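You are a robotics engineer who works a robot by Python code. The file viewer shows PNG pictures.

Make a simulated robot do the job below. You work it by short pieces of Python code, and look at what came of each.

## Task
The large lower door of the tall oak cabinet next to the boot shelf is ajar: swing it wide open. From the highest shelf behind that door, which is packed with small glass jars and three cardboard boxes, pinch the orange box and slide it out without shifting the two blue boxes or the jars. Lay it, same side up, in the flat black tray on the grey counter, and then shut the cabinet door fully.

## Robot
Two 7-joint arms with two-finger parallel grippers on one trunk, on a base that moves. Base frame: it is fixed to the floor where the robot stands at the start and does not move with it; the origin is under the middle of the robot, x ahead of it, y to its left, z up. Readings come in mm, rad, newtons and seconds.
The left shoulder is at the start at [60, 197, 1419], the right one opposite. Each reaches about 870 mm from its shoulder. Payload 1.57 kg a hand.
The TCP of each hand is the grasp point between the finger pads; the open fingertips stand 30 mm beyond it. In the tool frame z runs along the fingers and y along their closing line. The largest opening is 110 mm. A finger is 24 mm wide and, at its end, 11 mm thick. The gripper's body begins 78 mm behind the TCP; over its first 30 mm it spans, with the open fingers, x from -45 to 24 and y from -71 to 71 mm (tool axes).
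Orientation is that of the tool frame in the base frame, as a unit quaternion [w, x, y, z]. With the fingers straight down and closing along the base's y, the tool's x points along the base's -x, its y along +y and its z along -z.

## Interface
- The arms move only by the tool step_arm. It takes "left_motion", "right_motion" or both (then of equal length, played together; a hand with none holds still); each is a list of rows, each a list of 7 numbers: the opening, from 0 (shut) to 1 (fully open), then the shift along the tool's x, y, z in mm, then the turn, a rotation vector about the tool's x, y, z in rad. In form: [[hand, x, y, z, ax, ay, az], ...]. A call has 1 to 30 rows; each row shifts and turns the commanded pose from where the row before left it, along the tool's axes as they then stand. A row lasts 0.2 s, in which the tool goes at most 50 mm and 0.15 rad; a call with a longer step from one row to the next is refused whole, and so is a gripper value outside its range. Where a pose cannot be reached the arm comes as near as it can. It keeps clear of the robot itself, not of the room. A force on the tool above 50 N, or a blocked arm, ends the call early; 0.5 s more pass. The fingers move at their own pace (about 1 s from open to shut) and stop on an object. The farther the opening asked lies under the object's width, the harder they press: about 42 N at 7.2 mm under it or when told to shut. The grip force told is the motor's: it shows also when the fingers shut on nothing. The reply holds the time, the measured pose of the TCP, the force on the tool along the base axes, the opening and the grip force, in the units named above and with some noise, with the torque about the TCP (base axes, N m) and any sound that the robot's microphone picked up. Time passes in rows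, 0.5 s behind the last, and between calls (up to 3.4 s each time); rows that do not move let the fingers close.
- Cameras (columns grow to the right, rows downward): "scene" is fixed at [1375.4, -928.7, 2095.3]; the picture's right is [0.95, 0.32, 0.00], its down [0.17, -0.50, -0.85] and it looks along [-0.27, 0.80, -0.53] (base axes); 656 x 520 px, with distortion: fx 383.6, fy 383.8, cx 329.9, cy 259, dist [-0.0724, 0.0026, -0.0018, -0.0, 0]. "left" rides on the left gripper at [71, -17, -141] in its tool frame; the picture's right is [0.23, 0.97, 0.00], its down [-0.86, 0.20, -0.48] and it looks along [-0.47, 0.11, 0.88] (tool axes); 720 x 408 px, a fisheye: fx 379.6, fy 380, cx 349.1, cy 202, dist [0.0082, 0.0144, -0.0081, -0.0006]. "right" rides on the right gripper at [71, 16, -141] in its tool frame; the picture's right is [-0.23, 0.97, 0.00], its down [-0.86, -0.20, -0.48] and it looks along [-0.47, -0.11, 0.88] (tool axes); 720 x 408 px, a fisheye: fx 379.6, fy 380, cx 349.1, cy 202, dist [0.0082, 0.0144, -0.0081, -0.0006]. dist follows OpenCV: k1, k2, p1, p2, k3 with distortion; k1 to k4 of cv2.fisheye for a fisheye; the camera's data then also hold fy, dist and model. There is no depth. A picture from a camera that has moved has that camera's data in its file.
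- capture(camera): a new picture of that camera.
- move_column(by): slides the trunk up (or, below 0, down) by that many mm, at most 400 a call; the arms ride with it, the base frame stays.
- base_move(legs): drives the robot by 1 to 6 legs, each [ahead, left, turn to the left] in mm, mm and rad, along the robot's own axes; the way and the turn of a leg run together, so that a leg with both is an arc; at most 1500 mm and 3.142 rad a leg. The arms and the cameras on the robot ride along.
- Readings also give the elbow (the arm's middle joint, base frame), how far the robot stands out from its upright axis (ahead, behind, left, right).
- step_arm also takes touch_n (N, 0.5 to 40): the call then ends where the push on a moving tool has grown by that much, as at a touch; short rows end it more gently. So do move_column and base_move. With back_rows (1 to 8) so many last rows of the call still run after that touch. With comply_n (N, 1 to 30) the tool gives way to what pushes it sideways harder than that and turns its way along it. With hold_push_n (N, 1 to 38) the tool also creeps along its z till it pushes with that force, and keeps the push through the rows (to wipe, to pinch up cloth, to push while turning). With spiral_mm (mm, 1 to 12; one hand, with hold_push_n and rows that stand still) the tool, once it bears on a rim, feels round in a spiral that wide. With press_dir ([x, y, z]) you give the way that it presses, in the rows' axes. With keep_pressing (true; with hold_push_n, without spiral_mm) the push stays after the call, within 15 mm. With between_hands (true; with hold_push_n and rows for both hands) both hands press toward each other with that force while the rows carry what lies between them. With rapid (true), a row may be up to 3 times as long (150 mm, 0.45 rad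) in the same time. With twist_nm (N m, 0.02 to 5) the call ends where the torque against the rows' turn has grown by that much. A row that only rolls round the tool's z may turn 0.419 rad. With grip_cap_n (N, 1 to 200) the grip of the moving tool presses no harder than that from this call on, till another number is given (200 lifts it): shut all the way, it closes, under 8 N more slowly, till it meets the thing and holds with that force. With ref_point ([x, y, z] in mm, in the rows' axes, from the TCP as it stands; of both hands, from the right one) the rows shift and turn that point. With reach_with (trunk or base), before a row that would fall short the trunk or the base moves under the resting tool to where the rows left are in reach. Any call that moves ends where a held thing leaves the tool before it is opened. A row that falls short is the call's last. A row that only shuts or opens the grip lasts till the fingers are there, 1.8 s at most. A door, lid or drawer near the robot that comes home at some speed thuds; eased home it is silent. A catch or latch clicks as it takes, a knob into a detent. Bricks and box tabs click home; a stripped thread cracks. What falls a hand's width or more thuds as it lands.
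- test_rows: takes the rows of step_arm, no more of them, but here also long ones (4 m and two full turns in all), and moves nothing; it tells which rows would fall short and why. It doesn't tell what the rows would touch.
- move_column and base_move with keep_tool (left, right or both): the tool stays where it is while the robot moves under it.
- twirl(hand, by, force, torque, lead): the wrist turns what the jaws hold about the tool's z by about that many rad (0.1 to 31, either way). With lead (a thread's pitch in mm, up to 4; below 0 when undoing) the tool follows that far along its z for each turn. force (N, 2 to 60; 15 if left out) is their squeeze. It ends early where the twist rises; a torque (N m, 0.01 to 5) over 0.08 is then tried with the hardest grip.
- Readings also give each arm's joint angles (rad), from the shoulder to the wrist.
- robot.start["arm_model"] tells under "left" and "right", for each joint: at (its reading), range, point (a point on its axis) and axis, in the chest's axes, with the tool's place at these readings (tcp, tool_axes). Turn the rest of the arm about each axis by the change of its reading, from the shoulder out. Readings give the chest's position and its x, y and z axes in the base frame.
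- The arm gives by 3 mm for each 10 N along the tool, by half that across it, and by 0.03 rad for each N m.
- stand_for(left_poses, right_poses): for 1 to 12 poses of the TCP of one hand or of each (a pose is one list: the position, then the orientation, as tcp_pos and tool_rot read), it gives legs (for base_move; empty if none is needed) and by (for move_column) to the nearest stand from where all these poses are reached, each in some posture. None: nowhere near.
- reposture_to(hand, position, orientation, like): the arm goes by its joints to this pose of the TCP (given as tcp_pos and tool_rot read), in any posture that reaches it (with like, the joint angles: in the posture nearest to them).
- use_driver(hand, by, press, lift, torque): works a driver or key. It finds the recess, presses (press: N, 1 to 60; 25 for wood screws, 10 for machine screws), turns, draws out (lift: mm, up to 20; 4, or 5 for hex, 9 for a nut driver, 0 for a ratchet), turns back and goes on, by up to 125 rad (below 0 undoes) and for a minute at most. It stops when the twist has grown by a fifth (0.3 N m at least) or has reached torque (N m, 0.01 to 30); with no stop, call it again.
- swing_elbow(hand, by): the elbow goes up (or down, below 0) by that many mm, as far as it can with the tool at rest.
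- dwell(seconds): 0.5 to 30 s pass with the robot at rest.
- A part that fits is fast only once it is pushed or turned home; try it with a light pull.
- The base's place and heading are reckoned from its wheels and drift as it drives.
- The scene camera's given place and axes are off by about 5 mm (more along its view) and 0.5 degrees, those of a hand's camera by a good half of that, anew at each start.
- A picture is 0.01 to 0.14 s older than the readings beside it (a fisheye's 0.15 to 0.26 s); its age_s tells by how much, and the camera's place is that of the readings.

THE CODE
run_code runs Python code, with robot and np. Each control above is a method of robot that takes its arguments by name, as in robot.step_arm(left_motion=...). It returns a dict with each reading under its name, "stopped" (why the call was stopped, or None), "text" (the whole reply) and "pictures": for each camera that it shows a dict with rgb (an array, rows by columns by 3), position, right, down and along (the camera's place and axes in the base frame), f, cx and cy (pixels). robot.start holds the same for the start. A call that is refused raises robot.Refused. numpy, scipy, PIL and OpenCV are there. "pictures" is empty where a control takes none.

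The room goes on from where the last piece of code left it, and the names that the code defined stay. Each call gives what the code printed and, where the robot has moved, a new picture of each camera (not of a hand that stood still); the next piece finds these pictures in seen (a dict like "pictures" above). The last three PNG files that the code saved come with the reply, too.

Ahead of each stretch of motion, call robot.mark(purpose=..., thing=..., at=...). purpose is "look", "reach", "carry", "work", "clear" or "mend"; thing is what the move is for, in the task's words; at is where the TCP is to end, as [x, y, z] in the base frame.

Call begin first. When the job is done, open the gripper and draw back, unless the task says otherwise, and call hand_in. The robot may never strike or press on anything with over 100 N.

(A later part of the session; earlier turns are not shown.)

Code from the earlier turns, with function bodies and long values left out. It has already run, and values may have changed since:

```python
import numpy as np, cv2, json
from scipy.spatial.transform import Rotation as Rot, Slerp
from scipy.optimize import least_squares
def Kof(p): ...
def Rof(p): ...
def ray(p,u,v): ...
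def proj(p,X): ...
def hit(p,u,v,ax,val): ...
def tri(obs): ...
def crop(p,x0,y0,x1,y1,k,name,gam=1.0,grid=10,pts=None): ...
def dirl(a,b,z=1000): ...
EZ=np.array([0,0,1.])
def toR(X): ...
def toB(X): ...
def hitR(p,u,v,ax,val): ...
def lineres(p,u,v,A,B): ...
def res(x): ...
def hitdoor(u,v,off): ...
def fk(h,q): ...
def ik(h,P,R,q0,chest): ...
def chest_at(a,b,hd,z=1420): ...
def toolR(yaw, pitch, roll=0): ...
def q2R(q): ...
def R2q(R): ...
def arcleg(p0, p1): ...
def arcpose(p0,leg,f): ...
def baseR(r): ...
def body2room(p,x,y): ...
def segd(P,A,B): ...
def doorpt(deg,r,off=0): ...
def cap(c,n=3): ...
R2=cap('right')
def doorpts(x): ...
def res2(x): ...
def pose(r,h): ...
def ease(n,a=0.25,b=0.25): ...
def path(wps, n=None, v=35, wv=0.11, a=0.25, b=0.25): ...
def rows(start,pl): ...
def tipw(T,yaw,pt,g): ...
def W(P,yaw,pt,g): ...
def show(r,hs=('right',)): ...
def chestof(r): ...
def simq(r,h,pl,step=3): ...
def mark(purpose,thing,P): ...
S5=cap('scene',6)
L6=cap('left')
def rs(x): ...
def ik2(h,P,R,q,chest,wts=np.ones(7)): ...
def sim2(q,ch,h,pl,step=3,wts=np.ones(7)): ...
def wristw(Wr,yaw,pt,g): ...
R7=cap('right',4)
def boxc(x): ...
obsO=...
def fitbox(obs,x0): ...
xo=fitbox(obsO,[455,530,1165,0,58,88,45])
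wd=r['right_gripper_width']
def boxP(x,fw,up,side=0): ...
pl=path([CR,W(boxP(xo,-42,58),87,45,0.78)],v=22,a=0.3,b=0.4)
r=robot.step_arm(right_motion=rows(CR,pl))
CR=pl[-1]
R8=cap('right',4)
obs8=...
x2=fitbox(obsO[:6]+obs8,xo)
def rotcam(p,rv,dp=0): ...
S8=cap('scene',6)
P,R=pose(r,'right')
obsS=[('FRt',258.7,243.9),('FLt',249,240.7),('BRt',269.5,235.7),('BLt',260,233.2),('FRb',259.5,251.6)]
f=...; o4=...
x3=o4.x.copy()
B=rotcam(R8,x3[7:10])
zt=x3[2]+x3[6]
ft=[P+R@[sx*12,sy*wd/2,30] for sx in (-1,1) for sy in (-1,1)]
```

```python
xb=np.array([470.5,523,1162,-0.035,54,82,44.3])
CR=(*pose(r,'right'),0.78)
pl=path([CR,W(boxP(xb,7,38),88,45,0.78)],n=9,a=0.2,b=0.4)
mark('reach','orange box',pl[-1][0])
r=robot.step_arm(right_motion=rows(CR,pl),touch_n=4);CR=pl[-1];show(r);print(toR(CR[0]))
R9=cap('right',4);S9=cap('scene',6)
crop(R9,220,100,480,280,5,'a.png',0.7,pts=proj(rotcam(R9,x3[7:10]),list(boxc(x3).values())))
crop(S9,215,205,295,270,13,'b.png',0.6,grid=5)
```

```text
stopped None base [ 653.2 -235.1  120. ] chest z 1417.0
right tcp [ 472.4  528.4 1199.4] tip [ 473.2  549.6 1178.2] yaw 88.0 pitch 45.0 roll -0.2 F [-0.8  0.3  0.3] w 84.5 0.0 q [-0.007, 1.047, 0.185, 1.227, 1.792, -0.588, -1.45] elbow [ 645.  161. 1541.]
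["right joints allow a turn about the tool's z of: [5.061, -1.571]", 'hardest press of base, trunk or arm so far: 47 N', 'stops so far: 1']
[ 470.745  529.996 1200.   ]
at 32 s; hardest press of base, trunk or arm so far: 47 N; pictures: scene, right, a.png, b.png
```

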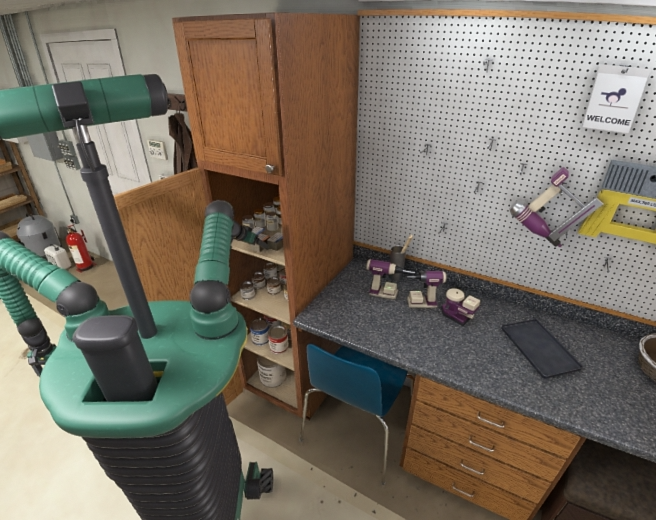

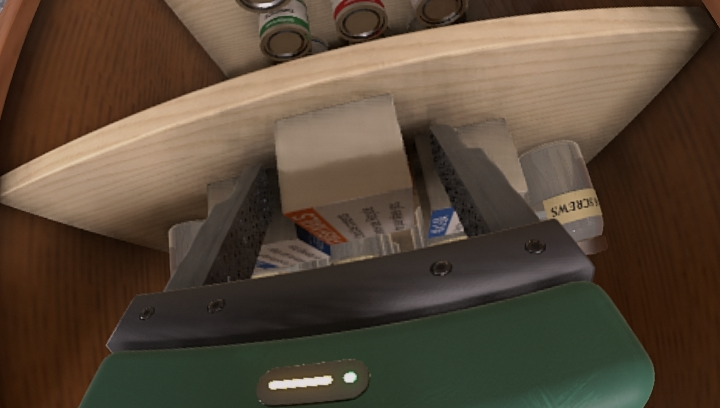

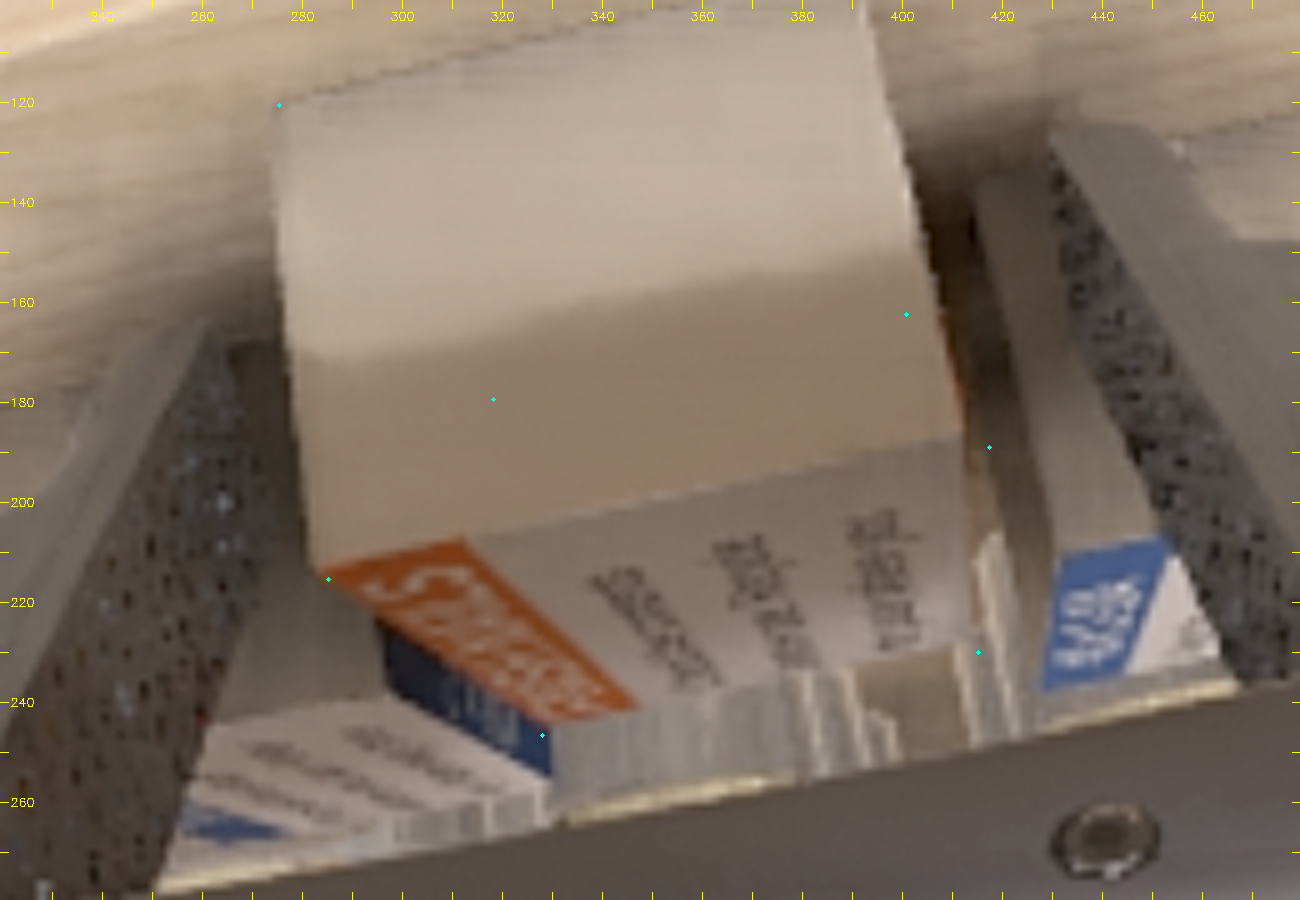

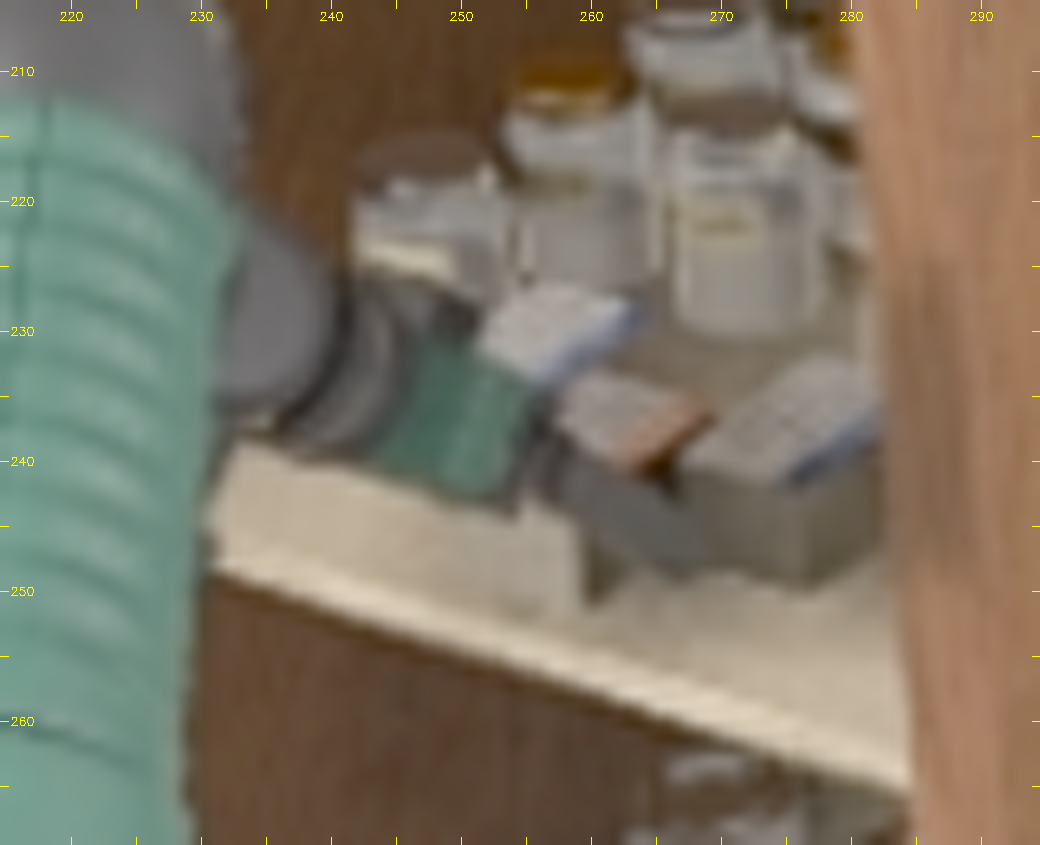

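```python
mark('reach','orange box',CR[0])
r=robot.step_arm(right_motion=[[0,0,0,0,0,0,0]],grip_cap_n=25);show(r)
G0=pose(r,'right');R10=cap('right',4)
crop(R10,220,80,480,280,5,'a.png',0.7)
```

```text
stopped None base [ 653.2 -235.1  120. ] chest z 1417.0
right tcp [ 472.6  528.3 1199.3] tip [ 473.3  549.5 1178.1] yaw 88.1 pitch 45.0 roll 0.1 F [ 1.1 -0.3  1.2] w 54.8 24.6 q [-0.007, 1.047, 0.183, 1.23, 1.789, -0.585, -1.445] elbow [ 643.  160. 1542.]
["right joints allow a turn about the tool's z of: [5.061, -1.571]", 'hardest press of base, trunk or arm so far: 47 N', 'stops so far: 1']
at 33 s; hardest press of base, trunk or arm so far: 47 N; pictures: scene, right, a.png
```

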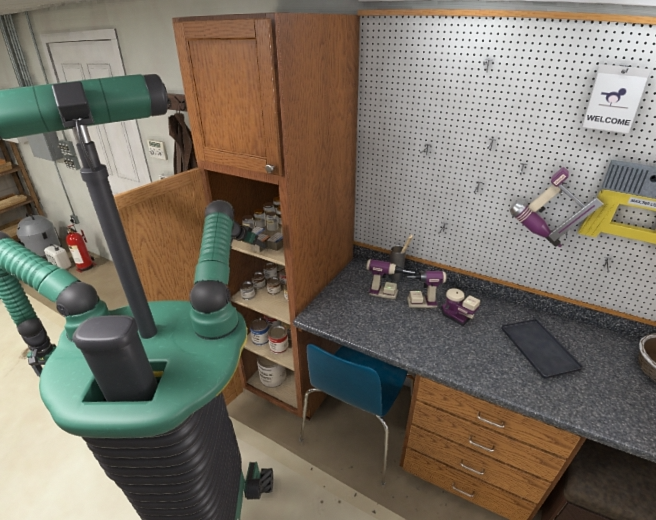

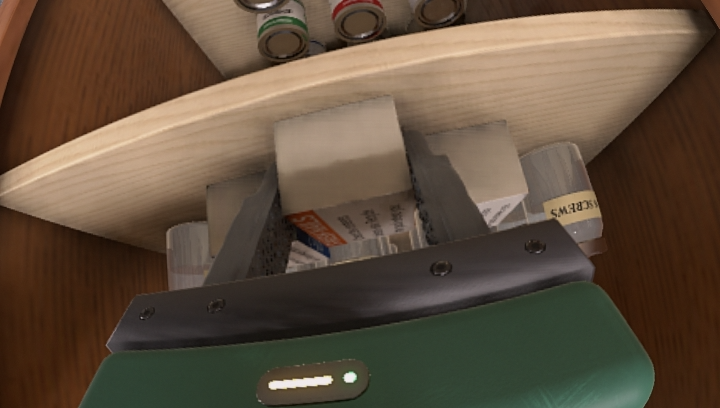

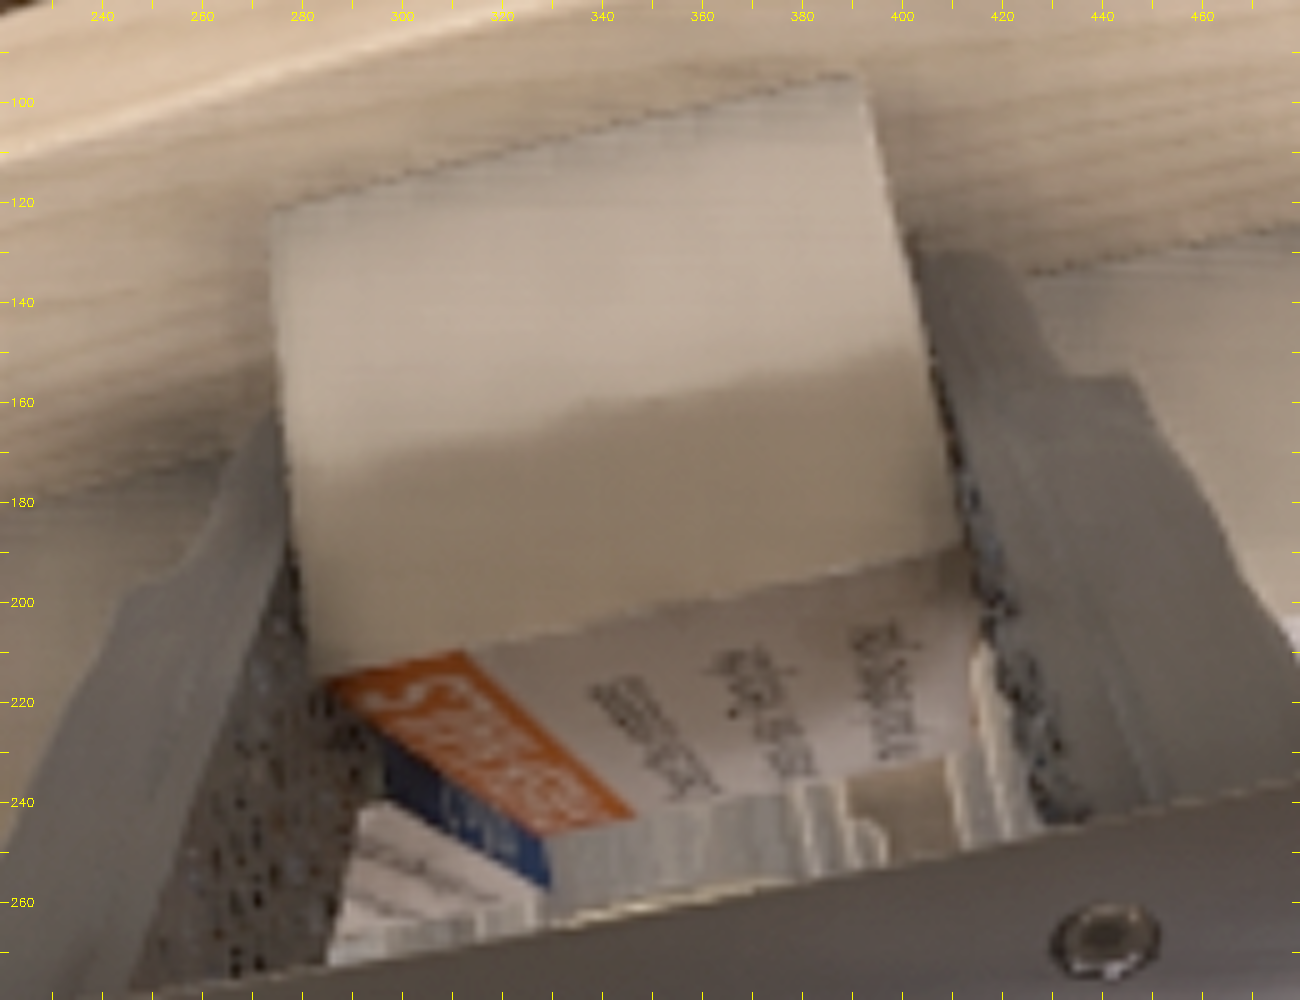

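```python
CR=(*pose(r,'right'),0);g=toR(CR[0]);u=np.array([np.cos(np.radians(88)),np.sin(np.radians(88)),0])
pl1=path([CR,(toB(g-12*u+[0,0,2]),CR[1],0),(toB(g-70*u+[0,0,3]),CR[1],0)],n=7,a=0.8,b=0)
pl2=path([pl1[-1],(toB(g-135*u+[0,0,5]),CR[1],0),W((495,315,1203),100,45,0)],n=9,a=0,b=0.4)
pl=pl1+pl2
q=sim2(r['right_joint angles'],chestof(r),'right',pl,2)
print(np.linalg.norm(np.array(rows(CR,pl))[:,1:4],axis=1))
if q[0]>-0.35:
    mark('carry','orange box',pl[-1][0])
    r=robot.step_arm(right_motion=rows(CR,pl));CR=pl[-1];show(r)
    R11=cap('right',4);S11=cap('scene',6)
    crop(R11,220,80,480,280,5,'a.png',0.7);crop(S11,215,195,295,270,13,'b.png',0.7,grid=5)
```

```text
0 tip [ 473.  547. 1179.] [ 0.    1.01  0.17  1.29  1.77 -0.55 -1.41] 0.0 elb [ 632.  160. 1550.] wr [ 467.  354. 1372.]
2 tip [ 473.  534. 1180.] [-0.02  0.98  0.15  1.35  1.74 -0.55 -1.35] 0.0 elb [ 630.  153. 1560.] wr [ 466.  341. 1373.]
4 tip [ 472.  511. 1181.] [-0.06  0.93  0.12  1.45  1.68 -0.54 -1.24] 0.0 elb [ 625.  141. 1574.] wr [ 466.  318. 1374.]
6 tip [ 471.  480. 1181.] [-0.11  0.87  0.1   1.58  1.61 -0.55 -1.1 ] 0.0 elb [ 620.  125. 1590.] wr [ 465.  287. 1374.]
8 tip [ 469.  439. 1183.] [-0.17  0.8   0.09  1.71  1.56 -0.59 -0.96] 0.0 elb [ 615.  105. 1607.] wr [ 461.  246. 1376.]
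10 tip [ 469.  399. 1183.] [-0.22  0.73  0.09  1.86  1.46 -0.6  -0.81] 0.0 elb [ 615.   87. 1623.] wr [ 468.  206. 1376.]
12 tip [ 479.  362. 1183.] [-0.24  0.65  0.09  2.06  1.21 -0.58 -0.61] 0.0 elb [ 625.   72. 1642.] wr [ 498.  170. 1376.]
14 tip [ 489.  340. 1182.] [-0.21  0.6   0.12  2.18  1.03 -0.59 -0.48] 0.0 elb [ 636.   67. 1652.] wr [ 521.  149. 1375.]
15 tip [ 491.  336. 1182.] [-0.21  0.59  0.12  2.2   1.01 -0.6  -0.46] 0.0 elb [ 638.   66. 1654.] wr [ 525.  146. 1375.]
[ 2.507  5.151  7.709 10.33  12.982 15.465 16.039 20.575 20.223 19.875 19.59  19.902 19.568 15.066  9.772  4.323]
stopped None base [ 653.2 -235.1  120. ] chest z 1417.0
right tcp [ 492.7  315.3 1203. ] tip [ 489.2  336.2 1181.8] yaw 99.7 pitch 44.9 roll -0.2 F [-0.6  0.6 -3. ] w 54.8 24.5 q [-0.22, 0.62, 0.145, 2.157, 1.091, -0.618, -0.531] elbow [ 649.   69. 1650.]
["right joints allow a turn about the tool's z of: [4.712, -2.443]", 'hardest press of base, trunk or arm so far: 47 N', 'stops so far: 1']
at 37 s; hardest press of base, trunk or arm so far: 47 N; pictures: scene, right, a.png, b.png
```

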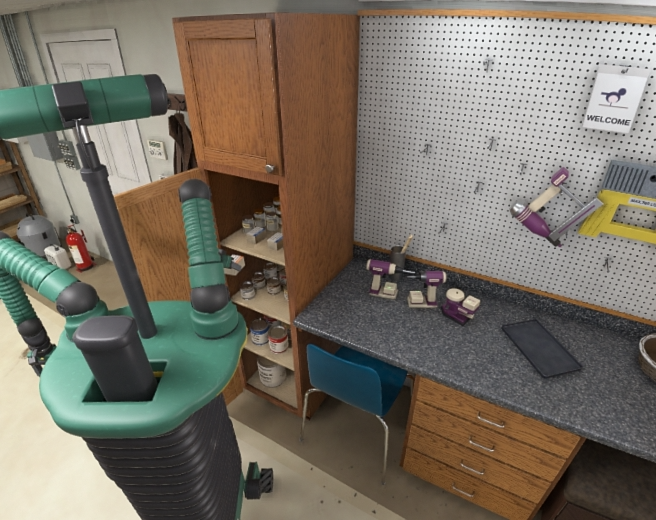

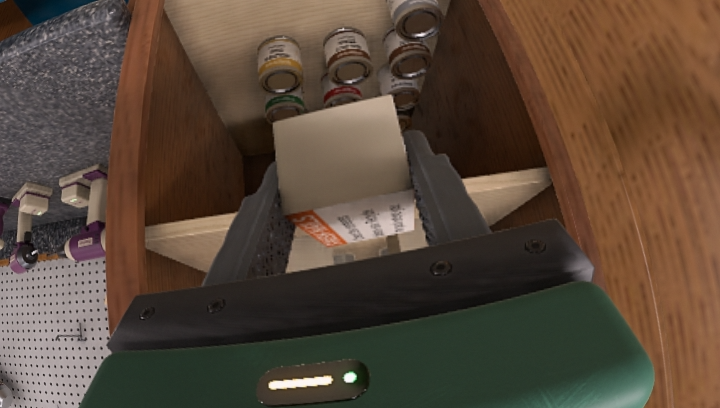

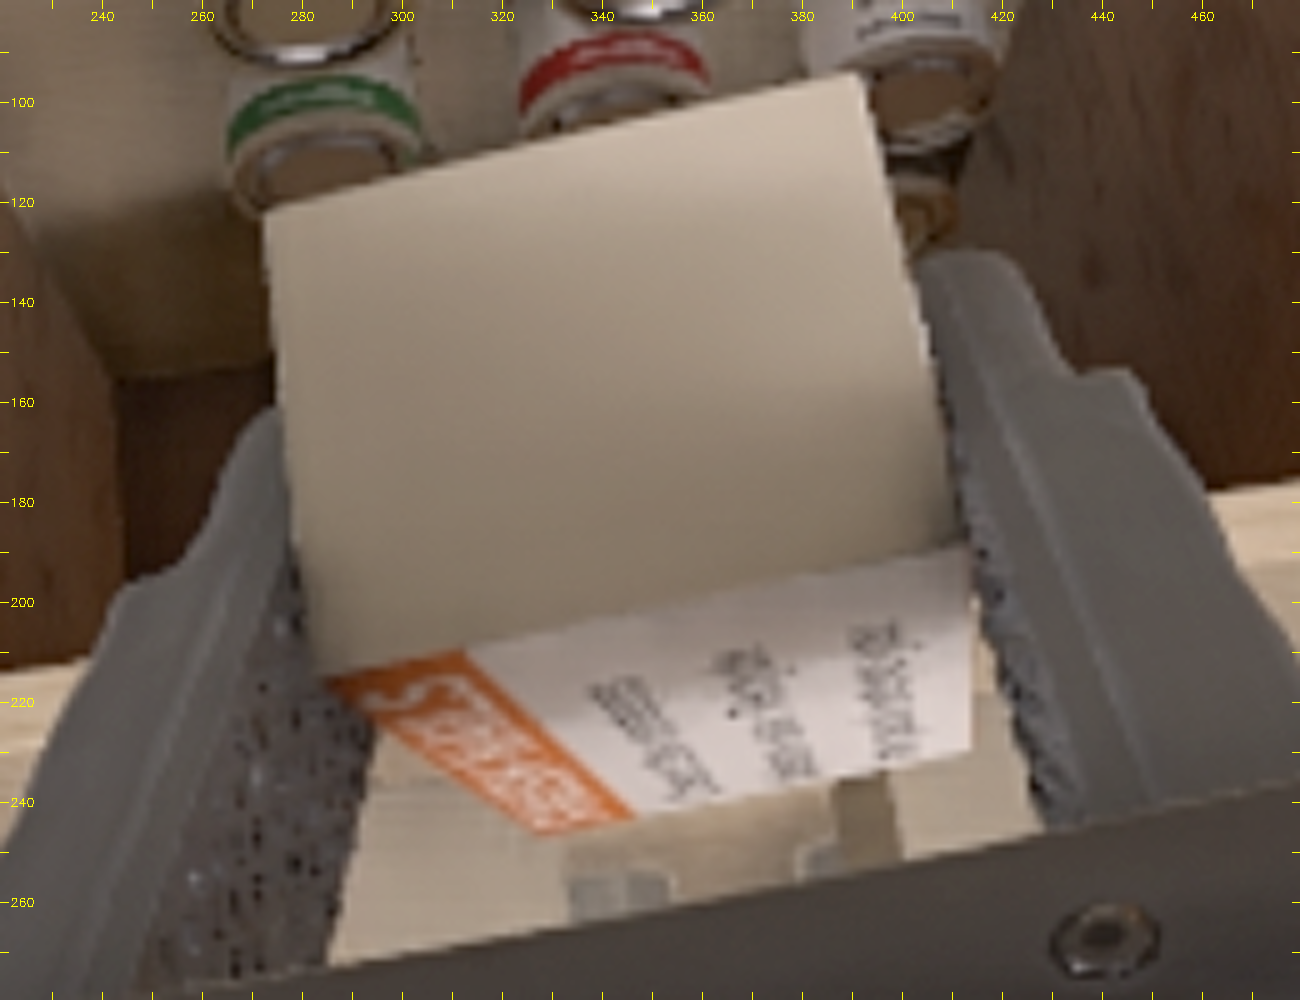

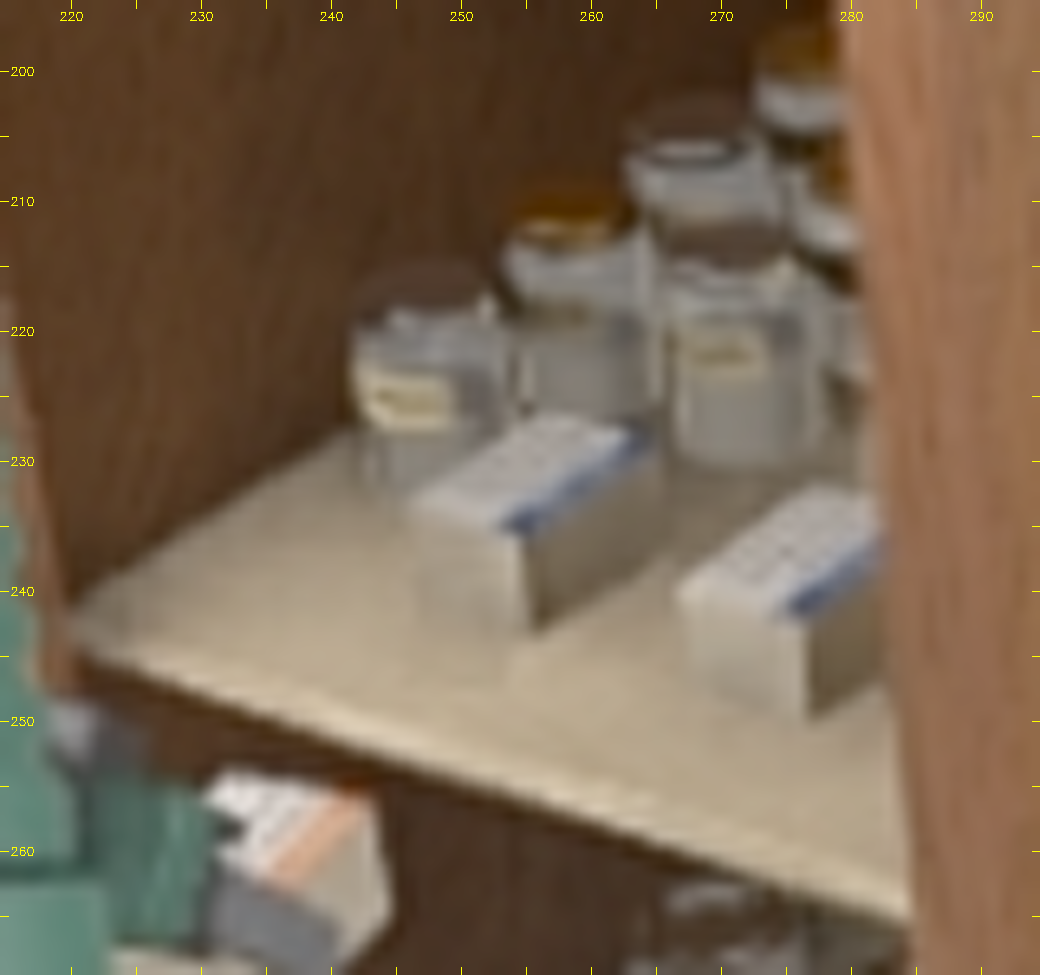

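```python
for p,a_,b_ in [(R9,(0,204),(716,33)),(R8,(54,187),(650,43)),(R7,(92,169),(565,68))]:
    A=hitR(p,*a_,2,1162);B=hitR(p,*b_,2,1162);print(A.round(),B.round(),np.degrees(np.arctan2(*(A-B)[[1,0]])))
crop(S11,490,400,656,520,6,'a.png',0.5)
print([hitR(S11,u,v,2,z).round() for u,v,z in [(585,439,860),(401,466,114),(531,519,114),(556,502,0),(556,502,250)]])
TR=np.array([hitR(S11,u,v,2,915) for u,v in [(500.7,325.3),(535.7,318.3),(582.3,367.7),(543.5,377.7)]]);print(TR,TR.mean(0))
bp=baseR(r);M=(1090,-255,113);ST3=(1690,-45,100)
legs=[arcleg(bp,M),arcleg(M,ST3)];print(legs)
for p_,lg in ((bp,legs[0]),(M,legs[1])):
    for f_ in (0,.25,.5,.75,1):
        p=arcpose(p_,lg,f_);print(p.round(),'box',body2room(p,630,-163).round(),'FL',body2room(p,300,260).round(),'FR',body2room(p,300,-260).round(),'LH',body2room(p,150,480).round())
```

```text
[ 698.  506. 1162.] [ 265.  510. 1162.] -0.44688906883647966
[ 696.  498. 1162.] [ 268.  508. 1162.] -1.3293290688653816
[ 702.  503. 1162.] [ 268.  518. 1162.] -2.0431406700687553
[array([1954.,  432.,  860.]), array([1321.,  474.,  114.]), array([1980.,  500.,  114.]), array([2118.,  717.,    0.]), array([2047.,  551.,  250.])]
[[1579.516  858.118  915.   ]
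 [1723.628  988.616  915.   ]
 [1926.197  742.579  915.   ]
 [1781.643  611.94   915.   ]] [1752.746  800.313  915.   ]
[[-212.80967794394917, -382.2267192488525, -0.12205619969783468], [31.009410339561356, -636.2990558713791, -0.22689280275926285]]
[ 653. -235.  120.] box [479. 392.] FL [ 278. -105.] FR [728. 155.] LH [ 163. -345.]
[ 763. -235.  118.] box [608. 397.] FL [392. -94.] FR [850. 152.] LH [ 269. -330.]
[ 872. -238.  116.] box [737. 398.] FL [505. -86.] FR [971. 146.] LH [ 375. -318.]
[ 981. -245.  115.] box [865. 395.] FL [619. -81.] FR [1092.  136.] LH [ 482. -310.]
[1090. -255.  113.] box [994. 389.] FL [733. -80.] FR [1212.  123.] LH [ 590. -304.]
[1090. -255.  113.] box [994. 389.] FL [733. -80.] FR [1212.  123.] LH [ 590. -304.]
[1235. -190.  110.] box [1176.  458.] FL [889.   5.] FR [1379.  180.] LH [ 733. -211.]
[1384. -133.  106.] box [1361.  517.] FL [1050.   81.] FR [1548.  229.] LH [ 881. -125.]
[1536.  -85.  103.] box [1550.  566.] FL [1214.  148.] FR [1720.  267.] LH [1034.  -49.]
[1690.  -45.  100.] box [1741.  604.] FL [1382.  205.] FR [1894.  296.] LH [1191.   19.]
at 37 s; hardest press of base, trunk or arm so far: 47 N; pictures: a.png
```

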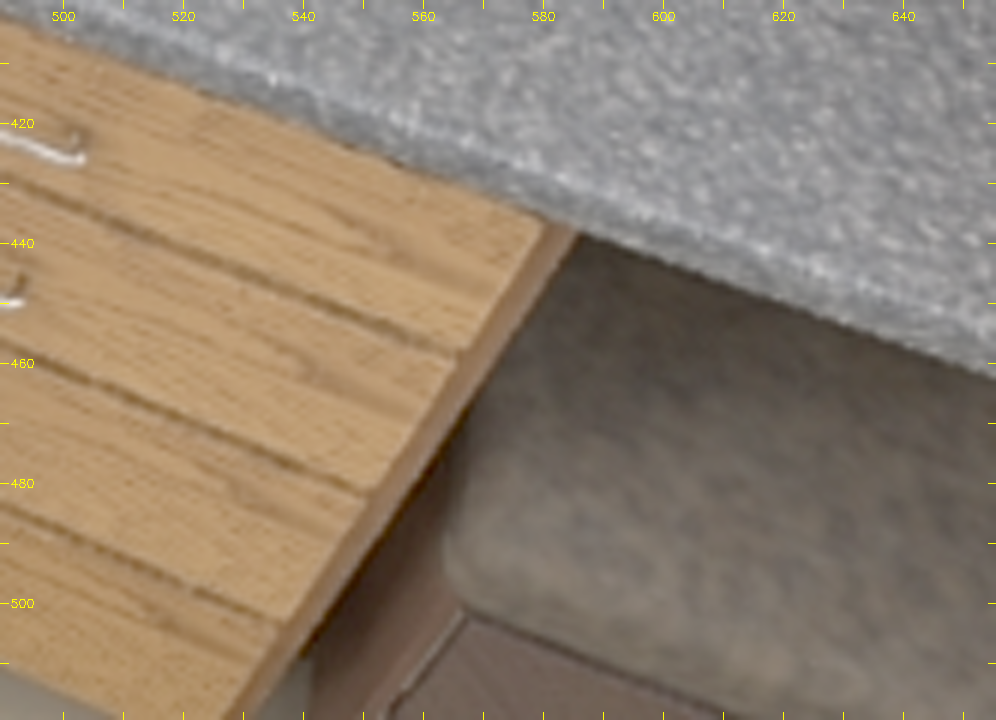

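```python
mark('carry','orange box',toB([*body2room(ST3,556,-136),1203]))
r=robot.base_move(legs=legs);show(r,('right','left'))
R12=cap('right',4);L12=cap('left',4);S12=cap('scene',6)
```

```text
stopped None base [1673.   -34.1  100.7] chest z 1418.9
right tcp [1698.2  529.8 1205.7] tip [1702.   550.9 1184.6] yaw 80.3 pitch 44.6 roll -0.5 F [-0.8  0.2 -3. ] w 54.8 24.7 q [-0.183, 0.639, 0.133, 2.135, 1.045, -0.583, -0.522] elbow [1773.  257. 1648.]
left tcp [1169.8   17.4 1001.8] tip [1169.8   17.5  971.8] yaw 100.9 pitch 89.8 roll -0.0 F [-0.1  0.2  0.3] w 110.0 0.0 q [1.141, 0.981, -0.08, 2.258, -0.49, -0.122, -0.698] elbow [1196.   50. 1560.]
['hardest press of base, trunk or arm so far: 47 N', 'stops so far: 1']
at 43 s; hardest press of base, trunk or arm so far: 47 N; pictures: scene, right, left
```

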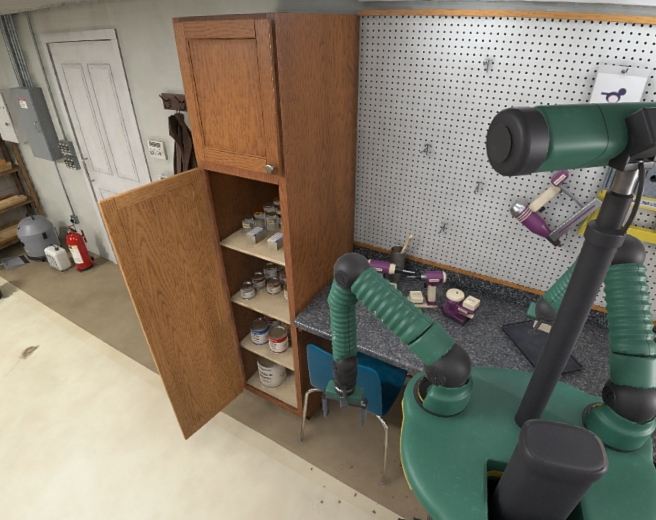

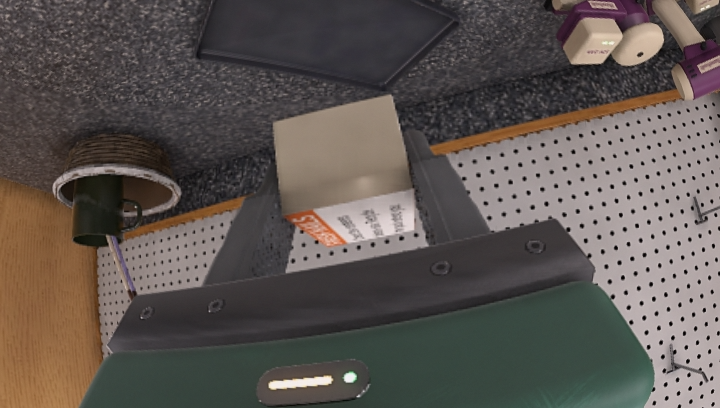

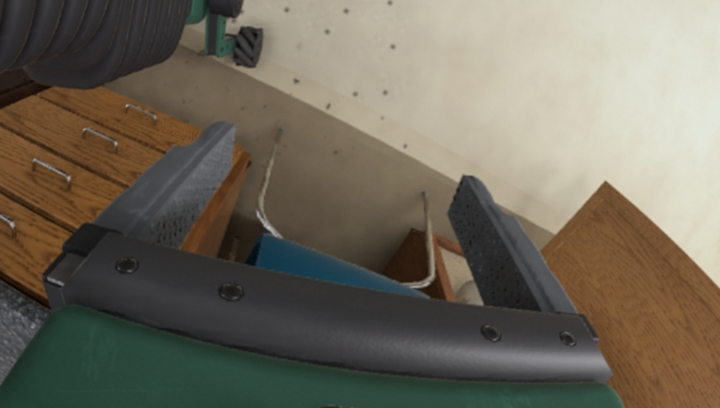

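```python
print([hitR(R12,u,v,2,915).round() for u,v in [(197,57),(388,91),(460,21)]])
crop(R12,180,0,480,120,4,'a.png',0.55)
mark('carry','orange box',np.array(r['right_tcp_pos'])-[0,0,160])
r=robot.move_column(by=-160);show(r,('right','left'))
R13=cap('right',4)
crop(R13,120,30,520,230,3,'b.png',0.55)
```

```text
[array([1920.,  692.,  915.]), array([1718.,  927.,  915.]), array([1584.,  802.,  915.])]
stopped None base [1673.2  -34.1  100.7] chest z 1256.0
right tcp [1705.   531.2 1047.2] tip [1708.7  552.2 1026.1] yaw 80.2 pitch 44.8 roll -0.3 F [ 0.6 -0.2 -3.6] w 54.8 24.7 q [-0.187, 0.632, 0.127, 2.143, 1.042, -0.581, -0.515] elbow [1774.  254. 1487.]
left tcp [1172.3   15.8  845.4] tip [1172.2   15.9  815.4] yaw 100.7 pitch 89.8 roll 0.2 F [-0.1  0.4  1. ] w 110.0 0.0 q [1.14, 0.972, -0.091, 2.262, -0.567, -0.12, -0.627] elbow [1197.   48. 1402.]
['hardest press of base, trunk or arm so far: 47 N', 'stops so far: 1']
at 45 s; hardest press of base, trunk or arm so far: 47 N; pictures: scene, right, left, a.png, b.png
```

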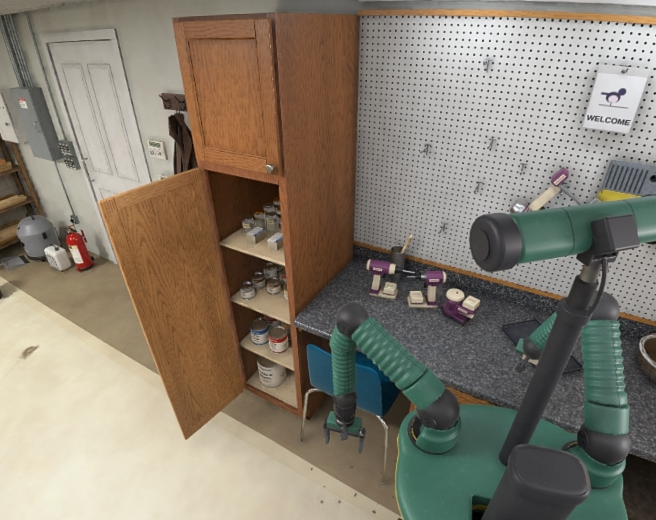

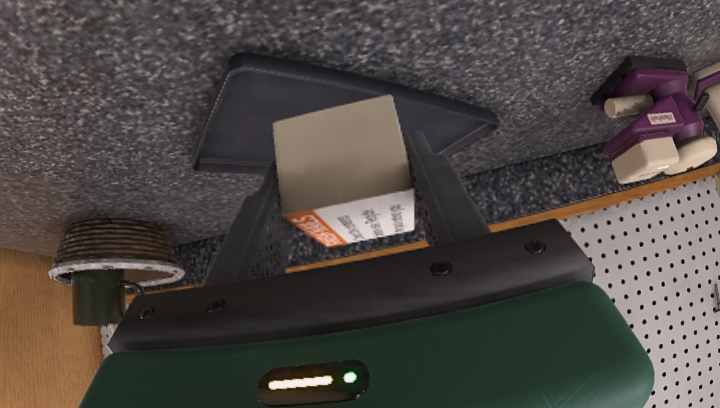

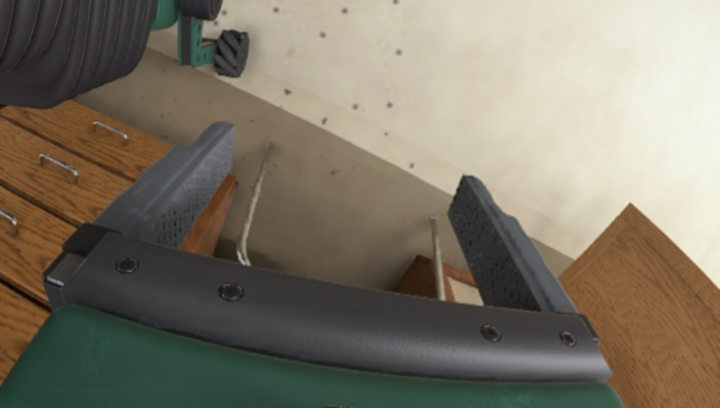

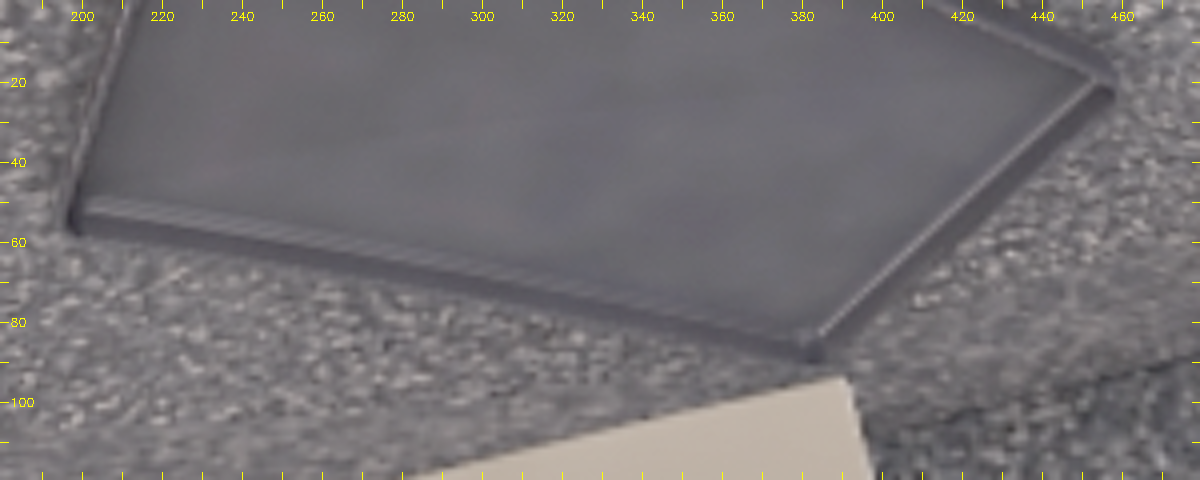

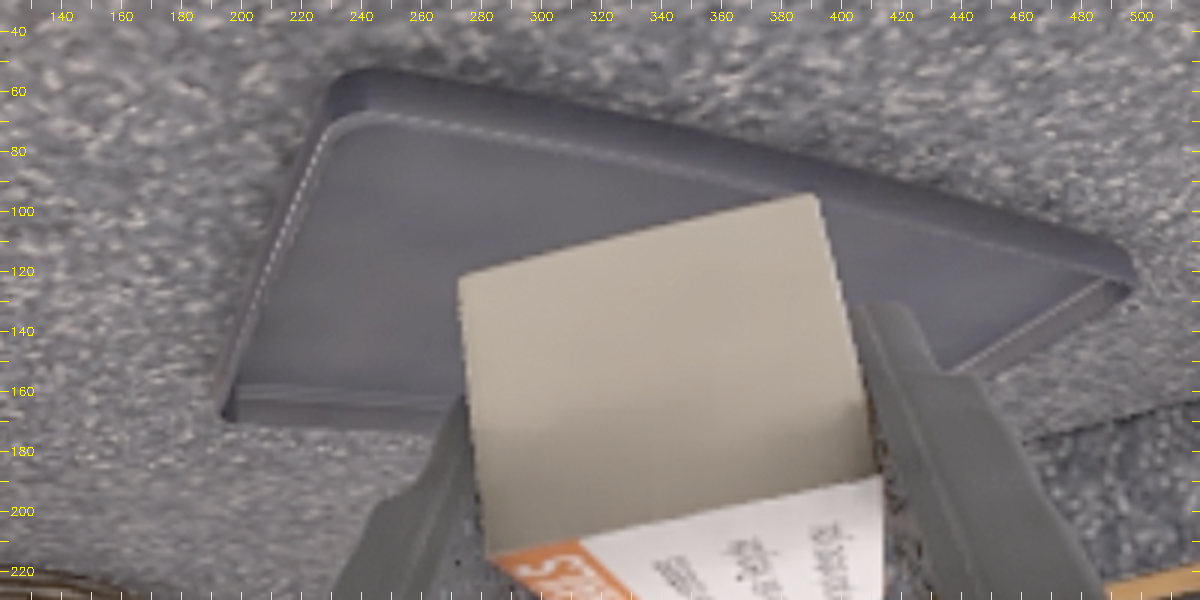

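```python
A,e=tri([(R12,197,57.5),(R13,194,168.5)]);print(toR(A),e)
B,e=tri([(R12,458,23),(R13,497,126)]);print(toR(B),e)
A=toR(A);B=toR(B);zr=(A[2]+B[2])/2;TC=(A+B)/2
C=hitR(R12,384,90.5,2,zr);D=hitR(R13,232,67,2,zr);print(C,D,TC,(C+D)/2)
print('yaw',np.degrees(np.arctan2(*(C-A)[[1,0]])),np.degrees(np.arctan2(*(B-D)[[1,0]])))
print('floor',toR(tri([(R12,202,48),(R13,199,157)])[0]),toR(tri([(R12,450,19.5),(R13,482,122)])[0]))
CR=(*pose(r,'right'),0)
YW=129;u=np.array([np.cos(np.radians(YW)),np.sin(np.radians(YW)),0])
T=np.array([*((TC+(C+D)/2)/2)[:2],0])-37*u
pl=path([CR,W(T+[-12,-50,zr+90],118,45,0),W(T+[0,0,zr+45],YW,45,0)],v=28,a=0.3,b=0.4)
sim2(r['right_joint angles'],chestof(r),'right',pl,2)
print(robot.test_rows(right_motion=rows(CR,pl+[W(T+[0,0,zr+15],YW,45,0)]))['text'])
```

```text
[1916.098  685.366  921.756] [array([-1.1, -0. ]), array([ 1.3, -0. ])]
[1591.077  794.778  923.788] [array([-1.6,  0.6]), array([ 1.9, -0.6])]
[1722.107  909.687  922.772] [1782.29   566.174  922.772] [1753.587  740.072  922.772] [1752.198  737.93   922.772]
yaw 130.85308227089683 129.91033988039382
floor [1906.973  683.452  911.428] [1602.986  794.458  914.571]
0 tip [1711.  556. 1026.] [-0.14  0.61  0.13  2.18  0.94 -0.56 -0.47] 0.0 elb [1753.  242. 1495.] wr [1681.  365. 1218.]
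2 tip [1721.  580. 1024.] [-0.    0.63  0.15  2.15  0.66 -0.49 -0.41] 0.0 elb [1778.  254. 1491.] wr [1715.  386. 1217.]
4 tip [1737.  619. 1015.] [ 0.28  0.72  0.28  2.03  0.2  -0.38 -0.34] 0.0 elb [1834.  278. 1473.] wr [1772.  429. 1208.]
6 tip [1749.  659. 1001.] [ 0.55  0.89  0.48  1.83 -0.19 -0.21 -0.37] 0.0 elb [1903.  299. 1434.] wr [1823.  480. 1194.]
8 tip [1758.  695.  981.] [ 0.73  1.13  0.7   1.57 -0.44  0.02 -0.48] 0.0 elb [1958.  311. 1372.] wr [1859.  530. 1174.]
10 tip [1762.  717.  957.] [ 0.78  1.33  0.84  1.36 -0.54  0.19 -0.62] 0.0 elb [1977.  319. 1317.] wr [1877.  563. 1150.]
12 tip [1763.  727.  947.] [ 0.78  1.41  0.91  1.26 -0.57  0.27 -0.7 ] 0.0 elb [1979.  322. 1292.] wr [1884.  577. 1140.]
every row is in reach
at 45 s; hardest press of base, trunk or arm so far: 47 N; pictures: scene
```

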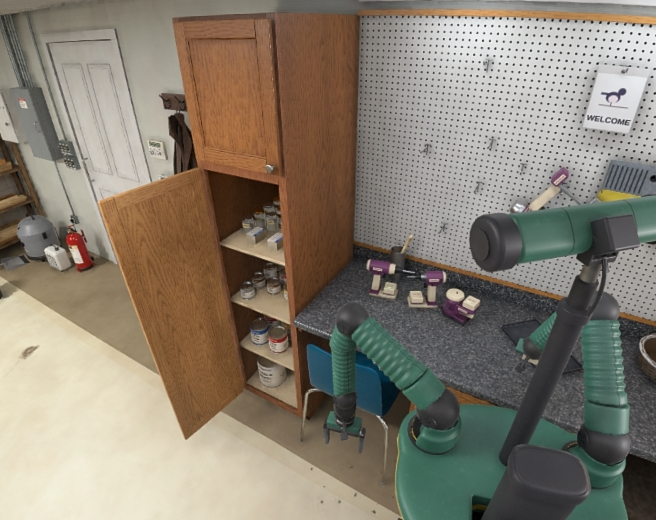

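```python
mark('carry','orange box',toB(T+[0,0,947]))
r=robot.step_arm(right_motion=rows(CR,pl));CR=pl[-1];show(r)
if r['stopped'] is None:
    pl=[W(T+[0,0,z],YW,45,0) for z in np.r_[963,958,np.arange(955,933,-2.)]]
    r=robot.step_arm(right_motion=rows(CR,pl),touch_n=3.5);show(r)
R14=cap('right',4);crop(R14,200,60,500,280,4,'a.png',0.6)
```

```text
stopped None base [1673.2  -34.1  100.7] chest z 1257.4
right tcp [1774.7  713.1  962.8] tip [1761.4  729.5  941.5] yaw 128.9 pitch 45.2 roll -0.2 F [ 1.3  0.1 -1.8] w 54.8 24.6 q [0.717, 1.405, 0.845, 1.222, -0.476, 0.257, -0.737] elbow [1988.  339. 1286.]
["right joints allow a turn about the tool's z of: [4.887, -2.793]", 'hardest press of base, trunk or arm so far: 47 N', 'stops so far: 1']
stopped stopped in row 7 (right hand): the force on the tool changed by as much as was asked; the commanded pose now lies on the row's line, as far along as the tool got base [1673.2  -34.1  100.7] chest z 1257.1
right tcp [1773.4  712.1  946. ] tip [1760.1  728.7  924.8] yaw 128.6 pitch 44.9 roll 0.0 F [-0.8  1.3 -0.1] w 54.8 24.7 q [0.719, 1.45, 0.85, 1.199, -0.485, 0.241, -0.757] elbow [1987.  341. 1271.]
["right joints allow a turn about the tool's z of: [5.061, -2.793]", 'hardest press of base, trunk or arm so far: 47 N', 'stops so far: 1', "stopped in row 7 (right hand): the force on the tool changed by as much as was asked; the commanded pose now lies on the row's line, as far along as the tool got"]
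at 51 s; hardest press of base, trunk or arm so far: 47 N; pictures: scene, right, a.png
```

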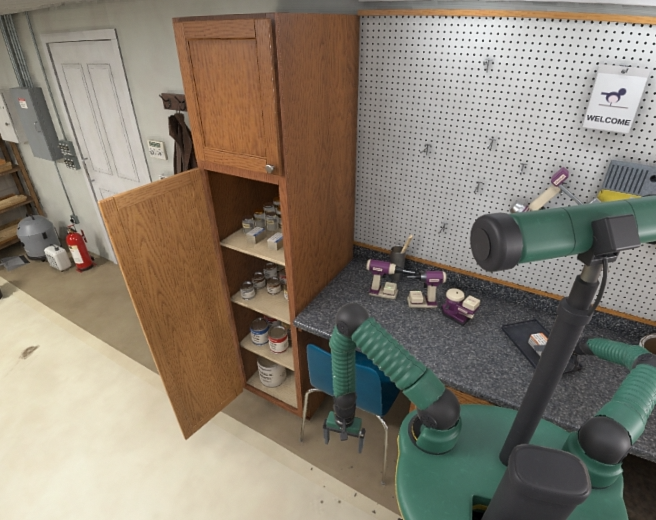

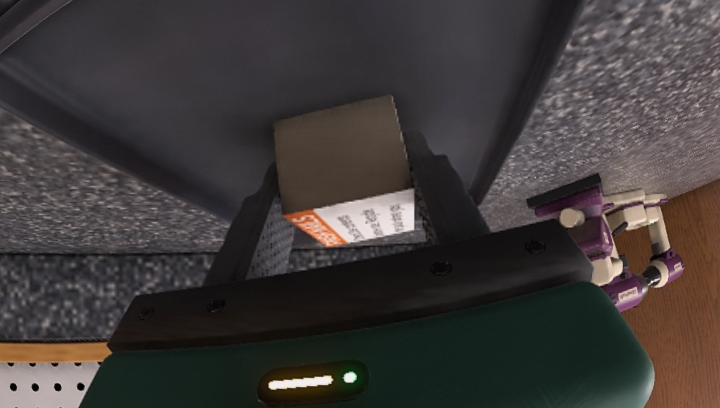

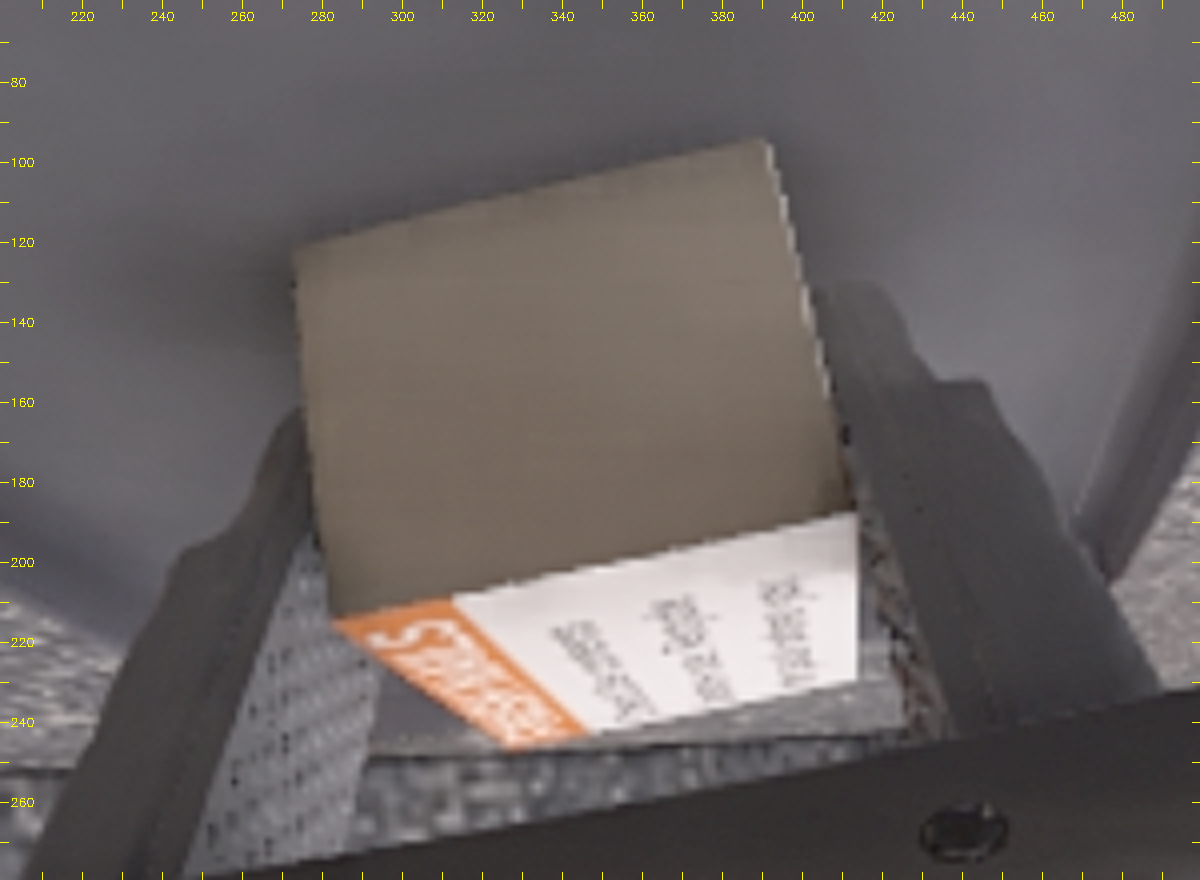

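```python
CR=(*pose(r,'right'),0.78);g=toR(CR[0])
pl=[CR]+path([CR,W(g-35*u+[0,0,40],YW,45,0.78),W((1845,585,1060),122,45,0.78)],v=32,a=0.4,b=0.3)
sim2(r['right_joint angles'],chestof(r),'right',pl,3)
mark('clear','orange box',pl[-1][0])
r=robot.step_arm(right_motion=rows(CR,pl));CR=pl[-1];show(r,('right','left'))
R15=cap('right',4);L15=cap('left',4);S15=cap('scene',4)
print('door corner',hitR(L12,605,181,2,114),hitR(L15,630,203,2,114),'chair',hitR(L12,280,130,2,0),hitR(L12,424,193,2,0),'toe',hitR(L12,413,229,2,0))
print('earlier: door',hitR(L6,252,128,2,114),'chair',hitR(L6,86,101,2,0),hitR(R2,287.5,128,2,0),hitR(R2,139,110,2,0))
```

```text
0 tip [1760.  729.  925.] [ 0.75  1.45  0.87  1.22 -0.49  0.24 -0.78] 0.0 elb [1971.  327. 1279.] wr [1881.  578. 1117.]
3 tip [1778.  708.  958.] [ 0.85  1.34  0.88  1.38 -0.48  0.23 -0.76] 0.0 elb [1994.  310. 1314.] wr [1899.  558. 1150.]
6 tip [1814.  648. 1013.] [ 1.04  1.09  0.88  1.74 -0.44  0.12 -0.69] 0.0 elb [2022.  258. 1390.] wr [1925.  490. 1206.]
9 tip [1834.  603. 1039.] [ 1.17  0.94  0.91  1.96 -0.41  0.04 -0.65] 0.0 elb [2029.  219. 1431.] wr [1936.  439. 1232.]
stopped None base [1673.2  -34.2  100.7] chest z 1259.2
right tcp [1846.9  586.8 1059.6] tip [1835.6  604.7 1038.4] yaw 122.6 pitch 45.0 roll -0.2 F [-0.8  0.8  0.1] w 85.7 0.1 q [1.121, 0.935, 0.883, 1.941, -0.41, 0.031, -0.627] elbow [2049.  238. 1421.]
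left tcp [1172.2   15.7  844.3] tip [1172.1   15.8  814.3] yaw 100.7 pitch 89.8 roll 0.2 F [ 0.4 -0.4 -0.6] w 110.0 0.0 q [1.147, 0.976, -0.087, 2.255, -0.569, -0.115, -0.628] elbow [1199.   48. 1406.]
["right joints allow a turn about the tool's z of: [5.76, -3.665]", 'hardest press of base, trunk or arm so far: 47 N', 'stops so far: 1']
door corner [186.709  22.481 114.   ] [180.562  22.264 114.   ] chair [1253.859  373.607    0.   ] [727.154 385.258   0.   ] toe [691.618 529.522   0.   ]
earlier: door [201.94   24.859 114.   ] chair [752.383 399.164   0.   ] [739.996 378.761   0.   ] [1263.876  366.521    0.   ]
at 54 s; hardest press of base, trunk or arm so far: 47 N; pictures: scene, right
```

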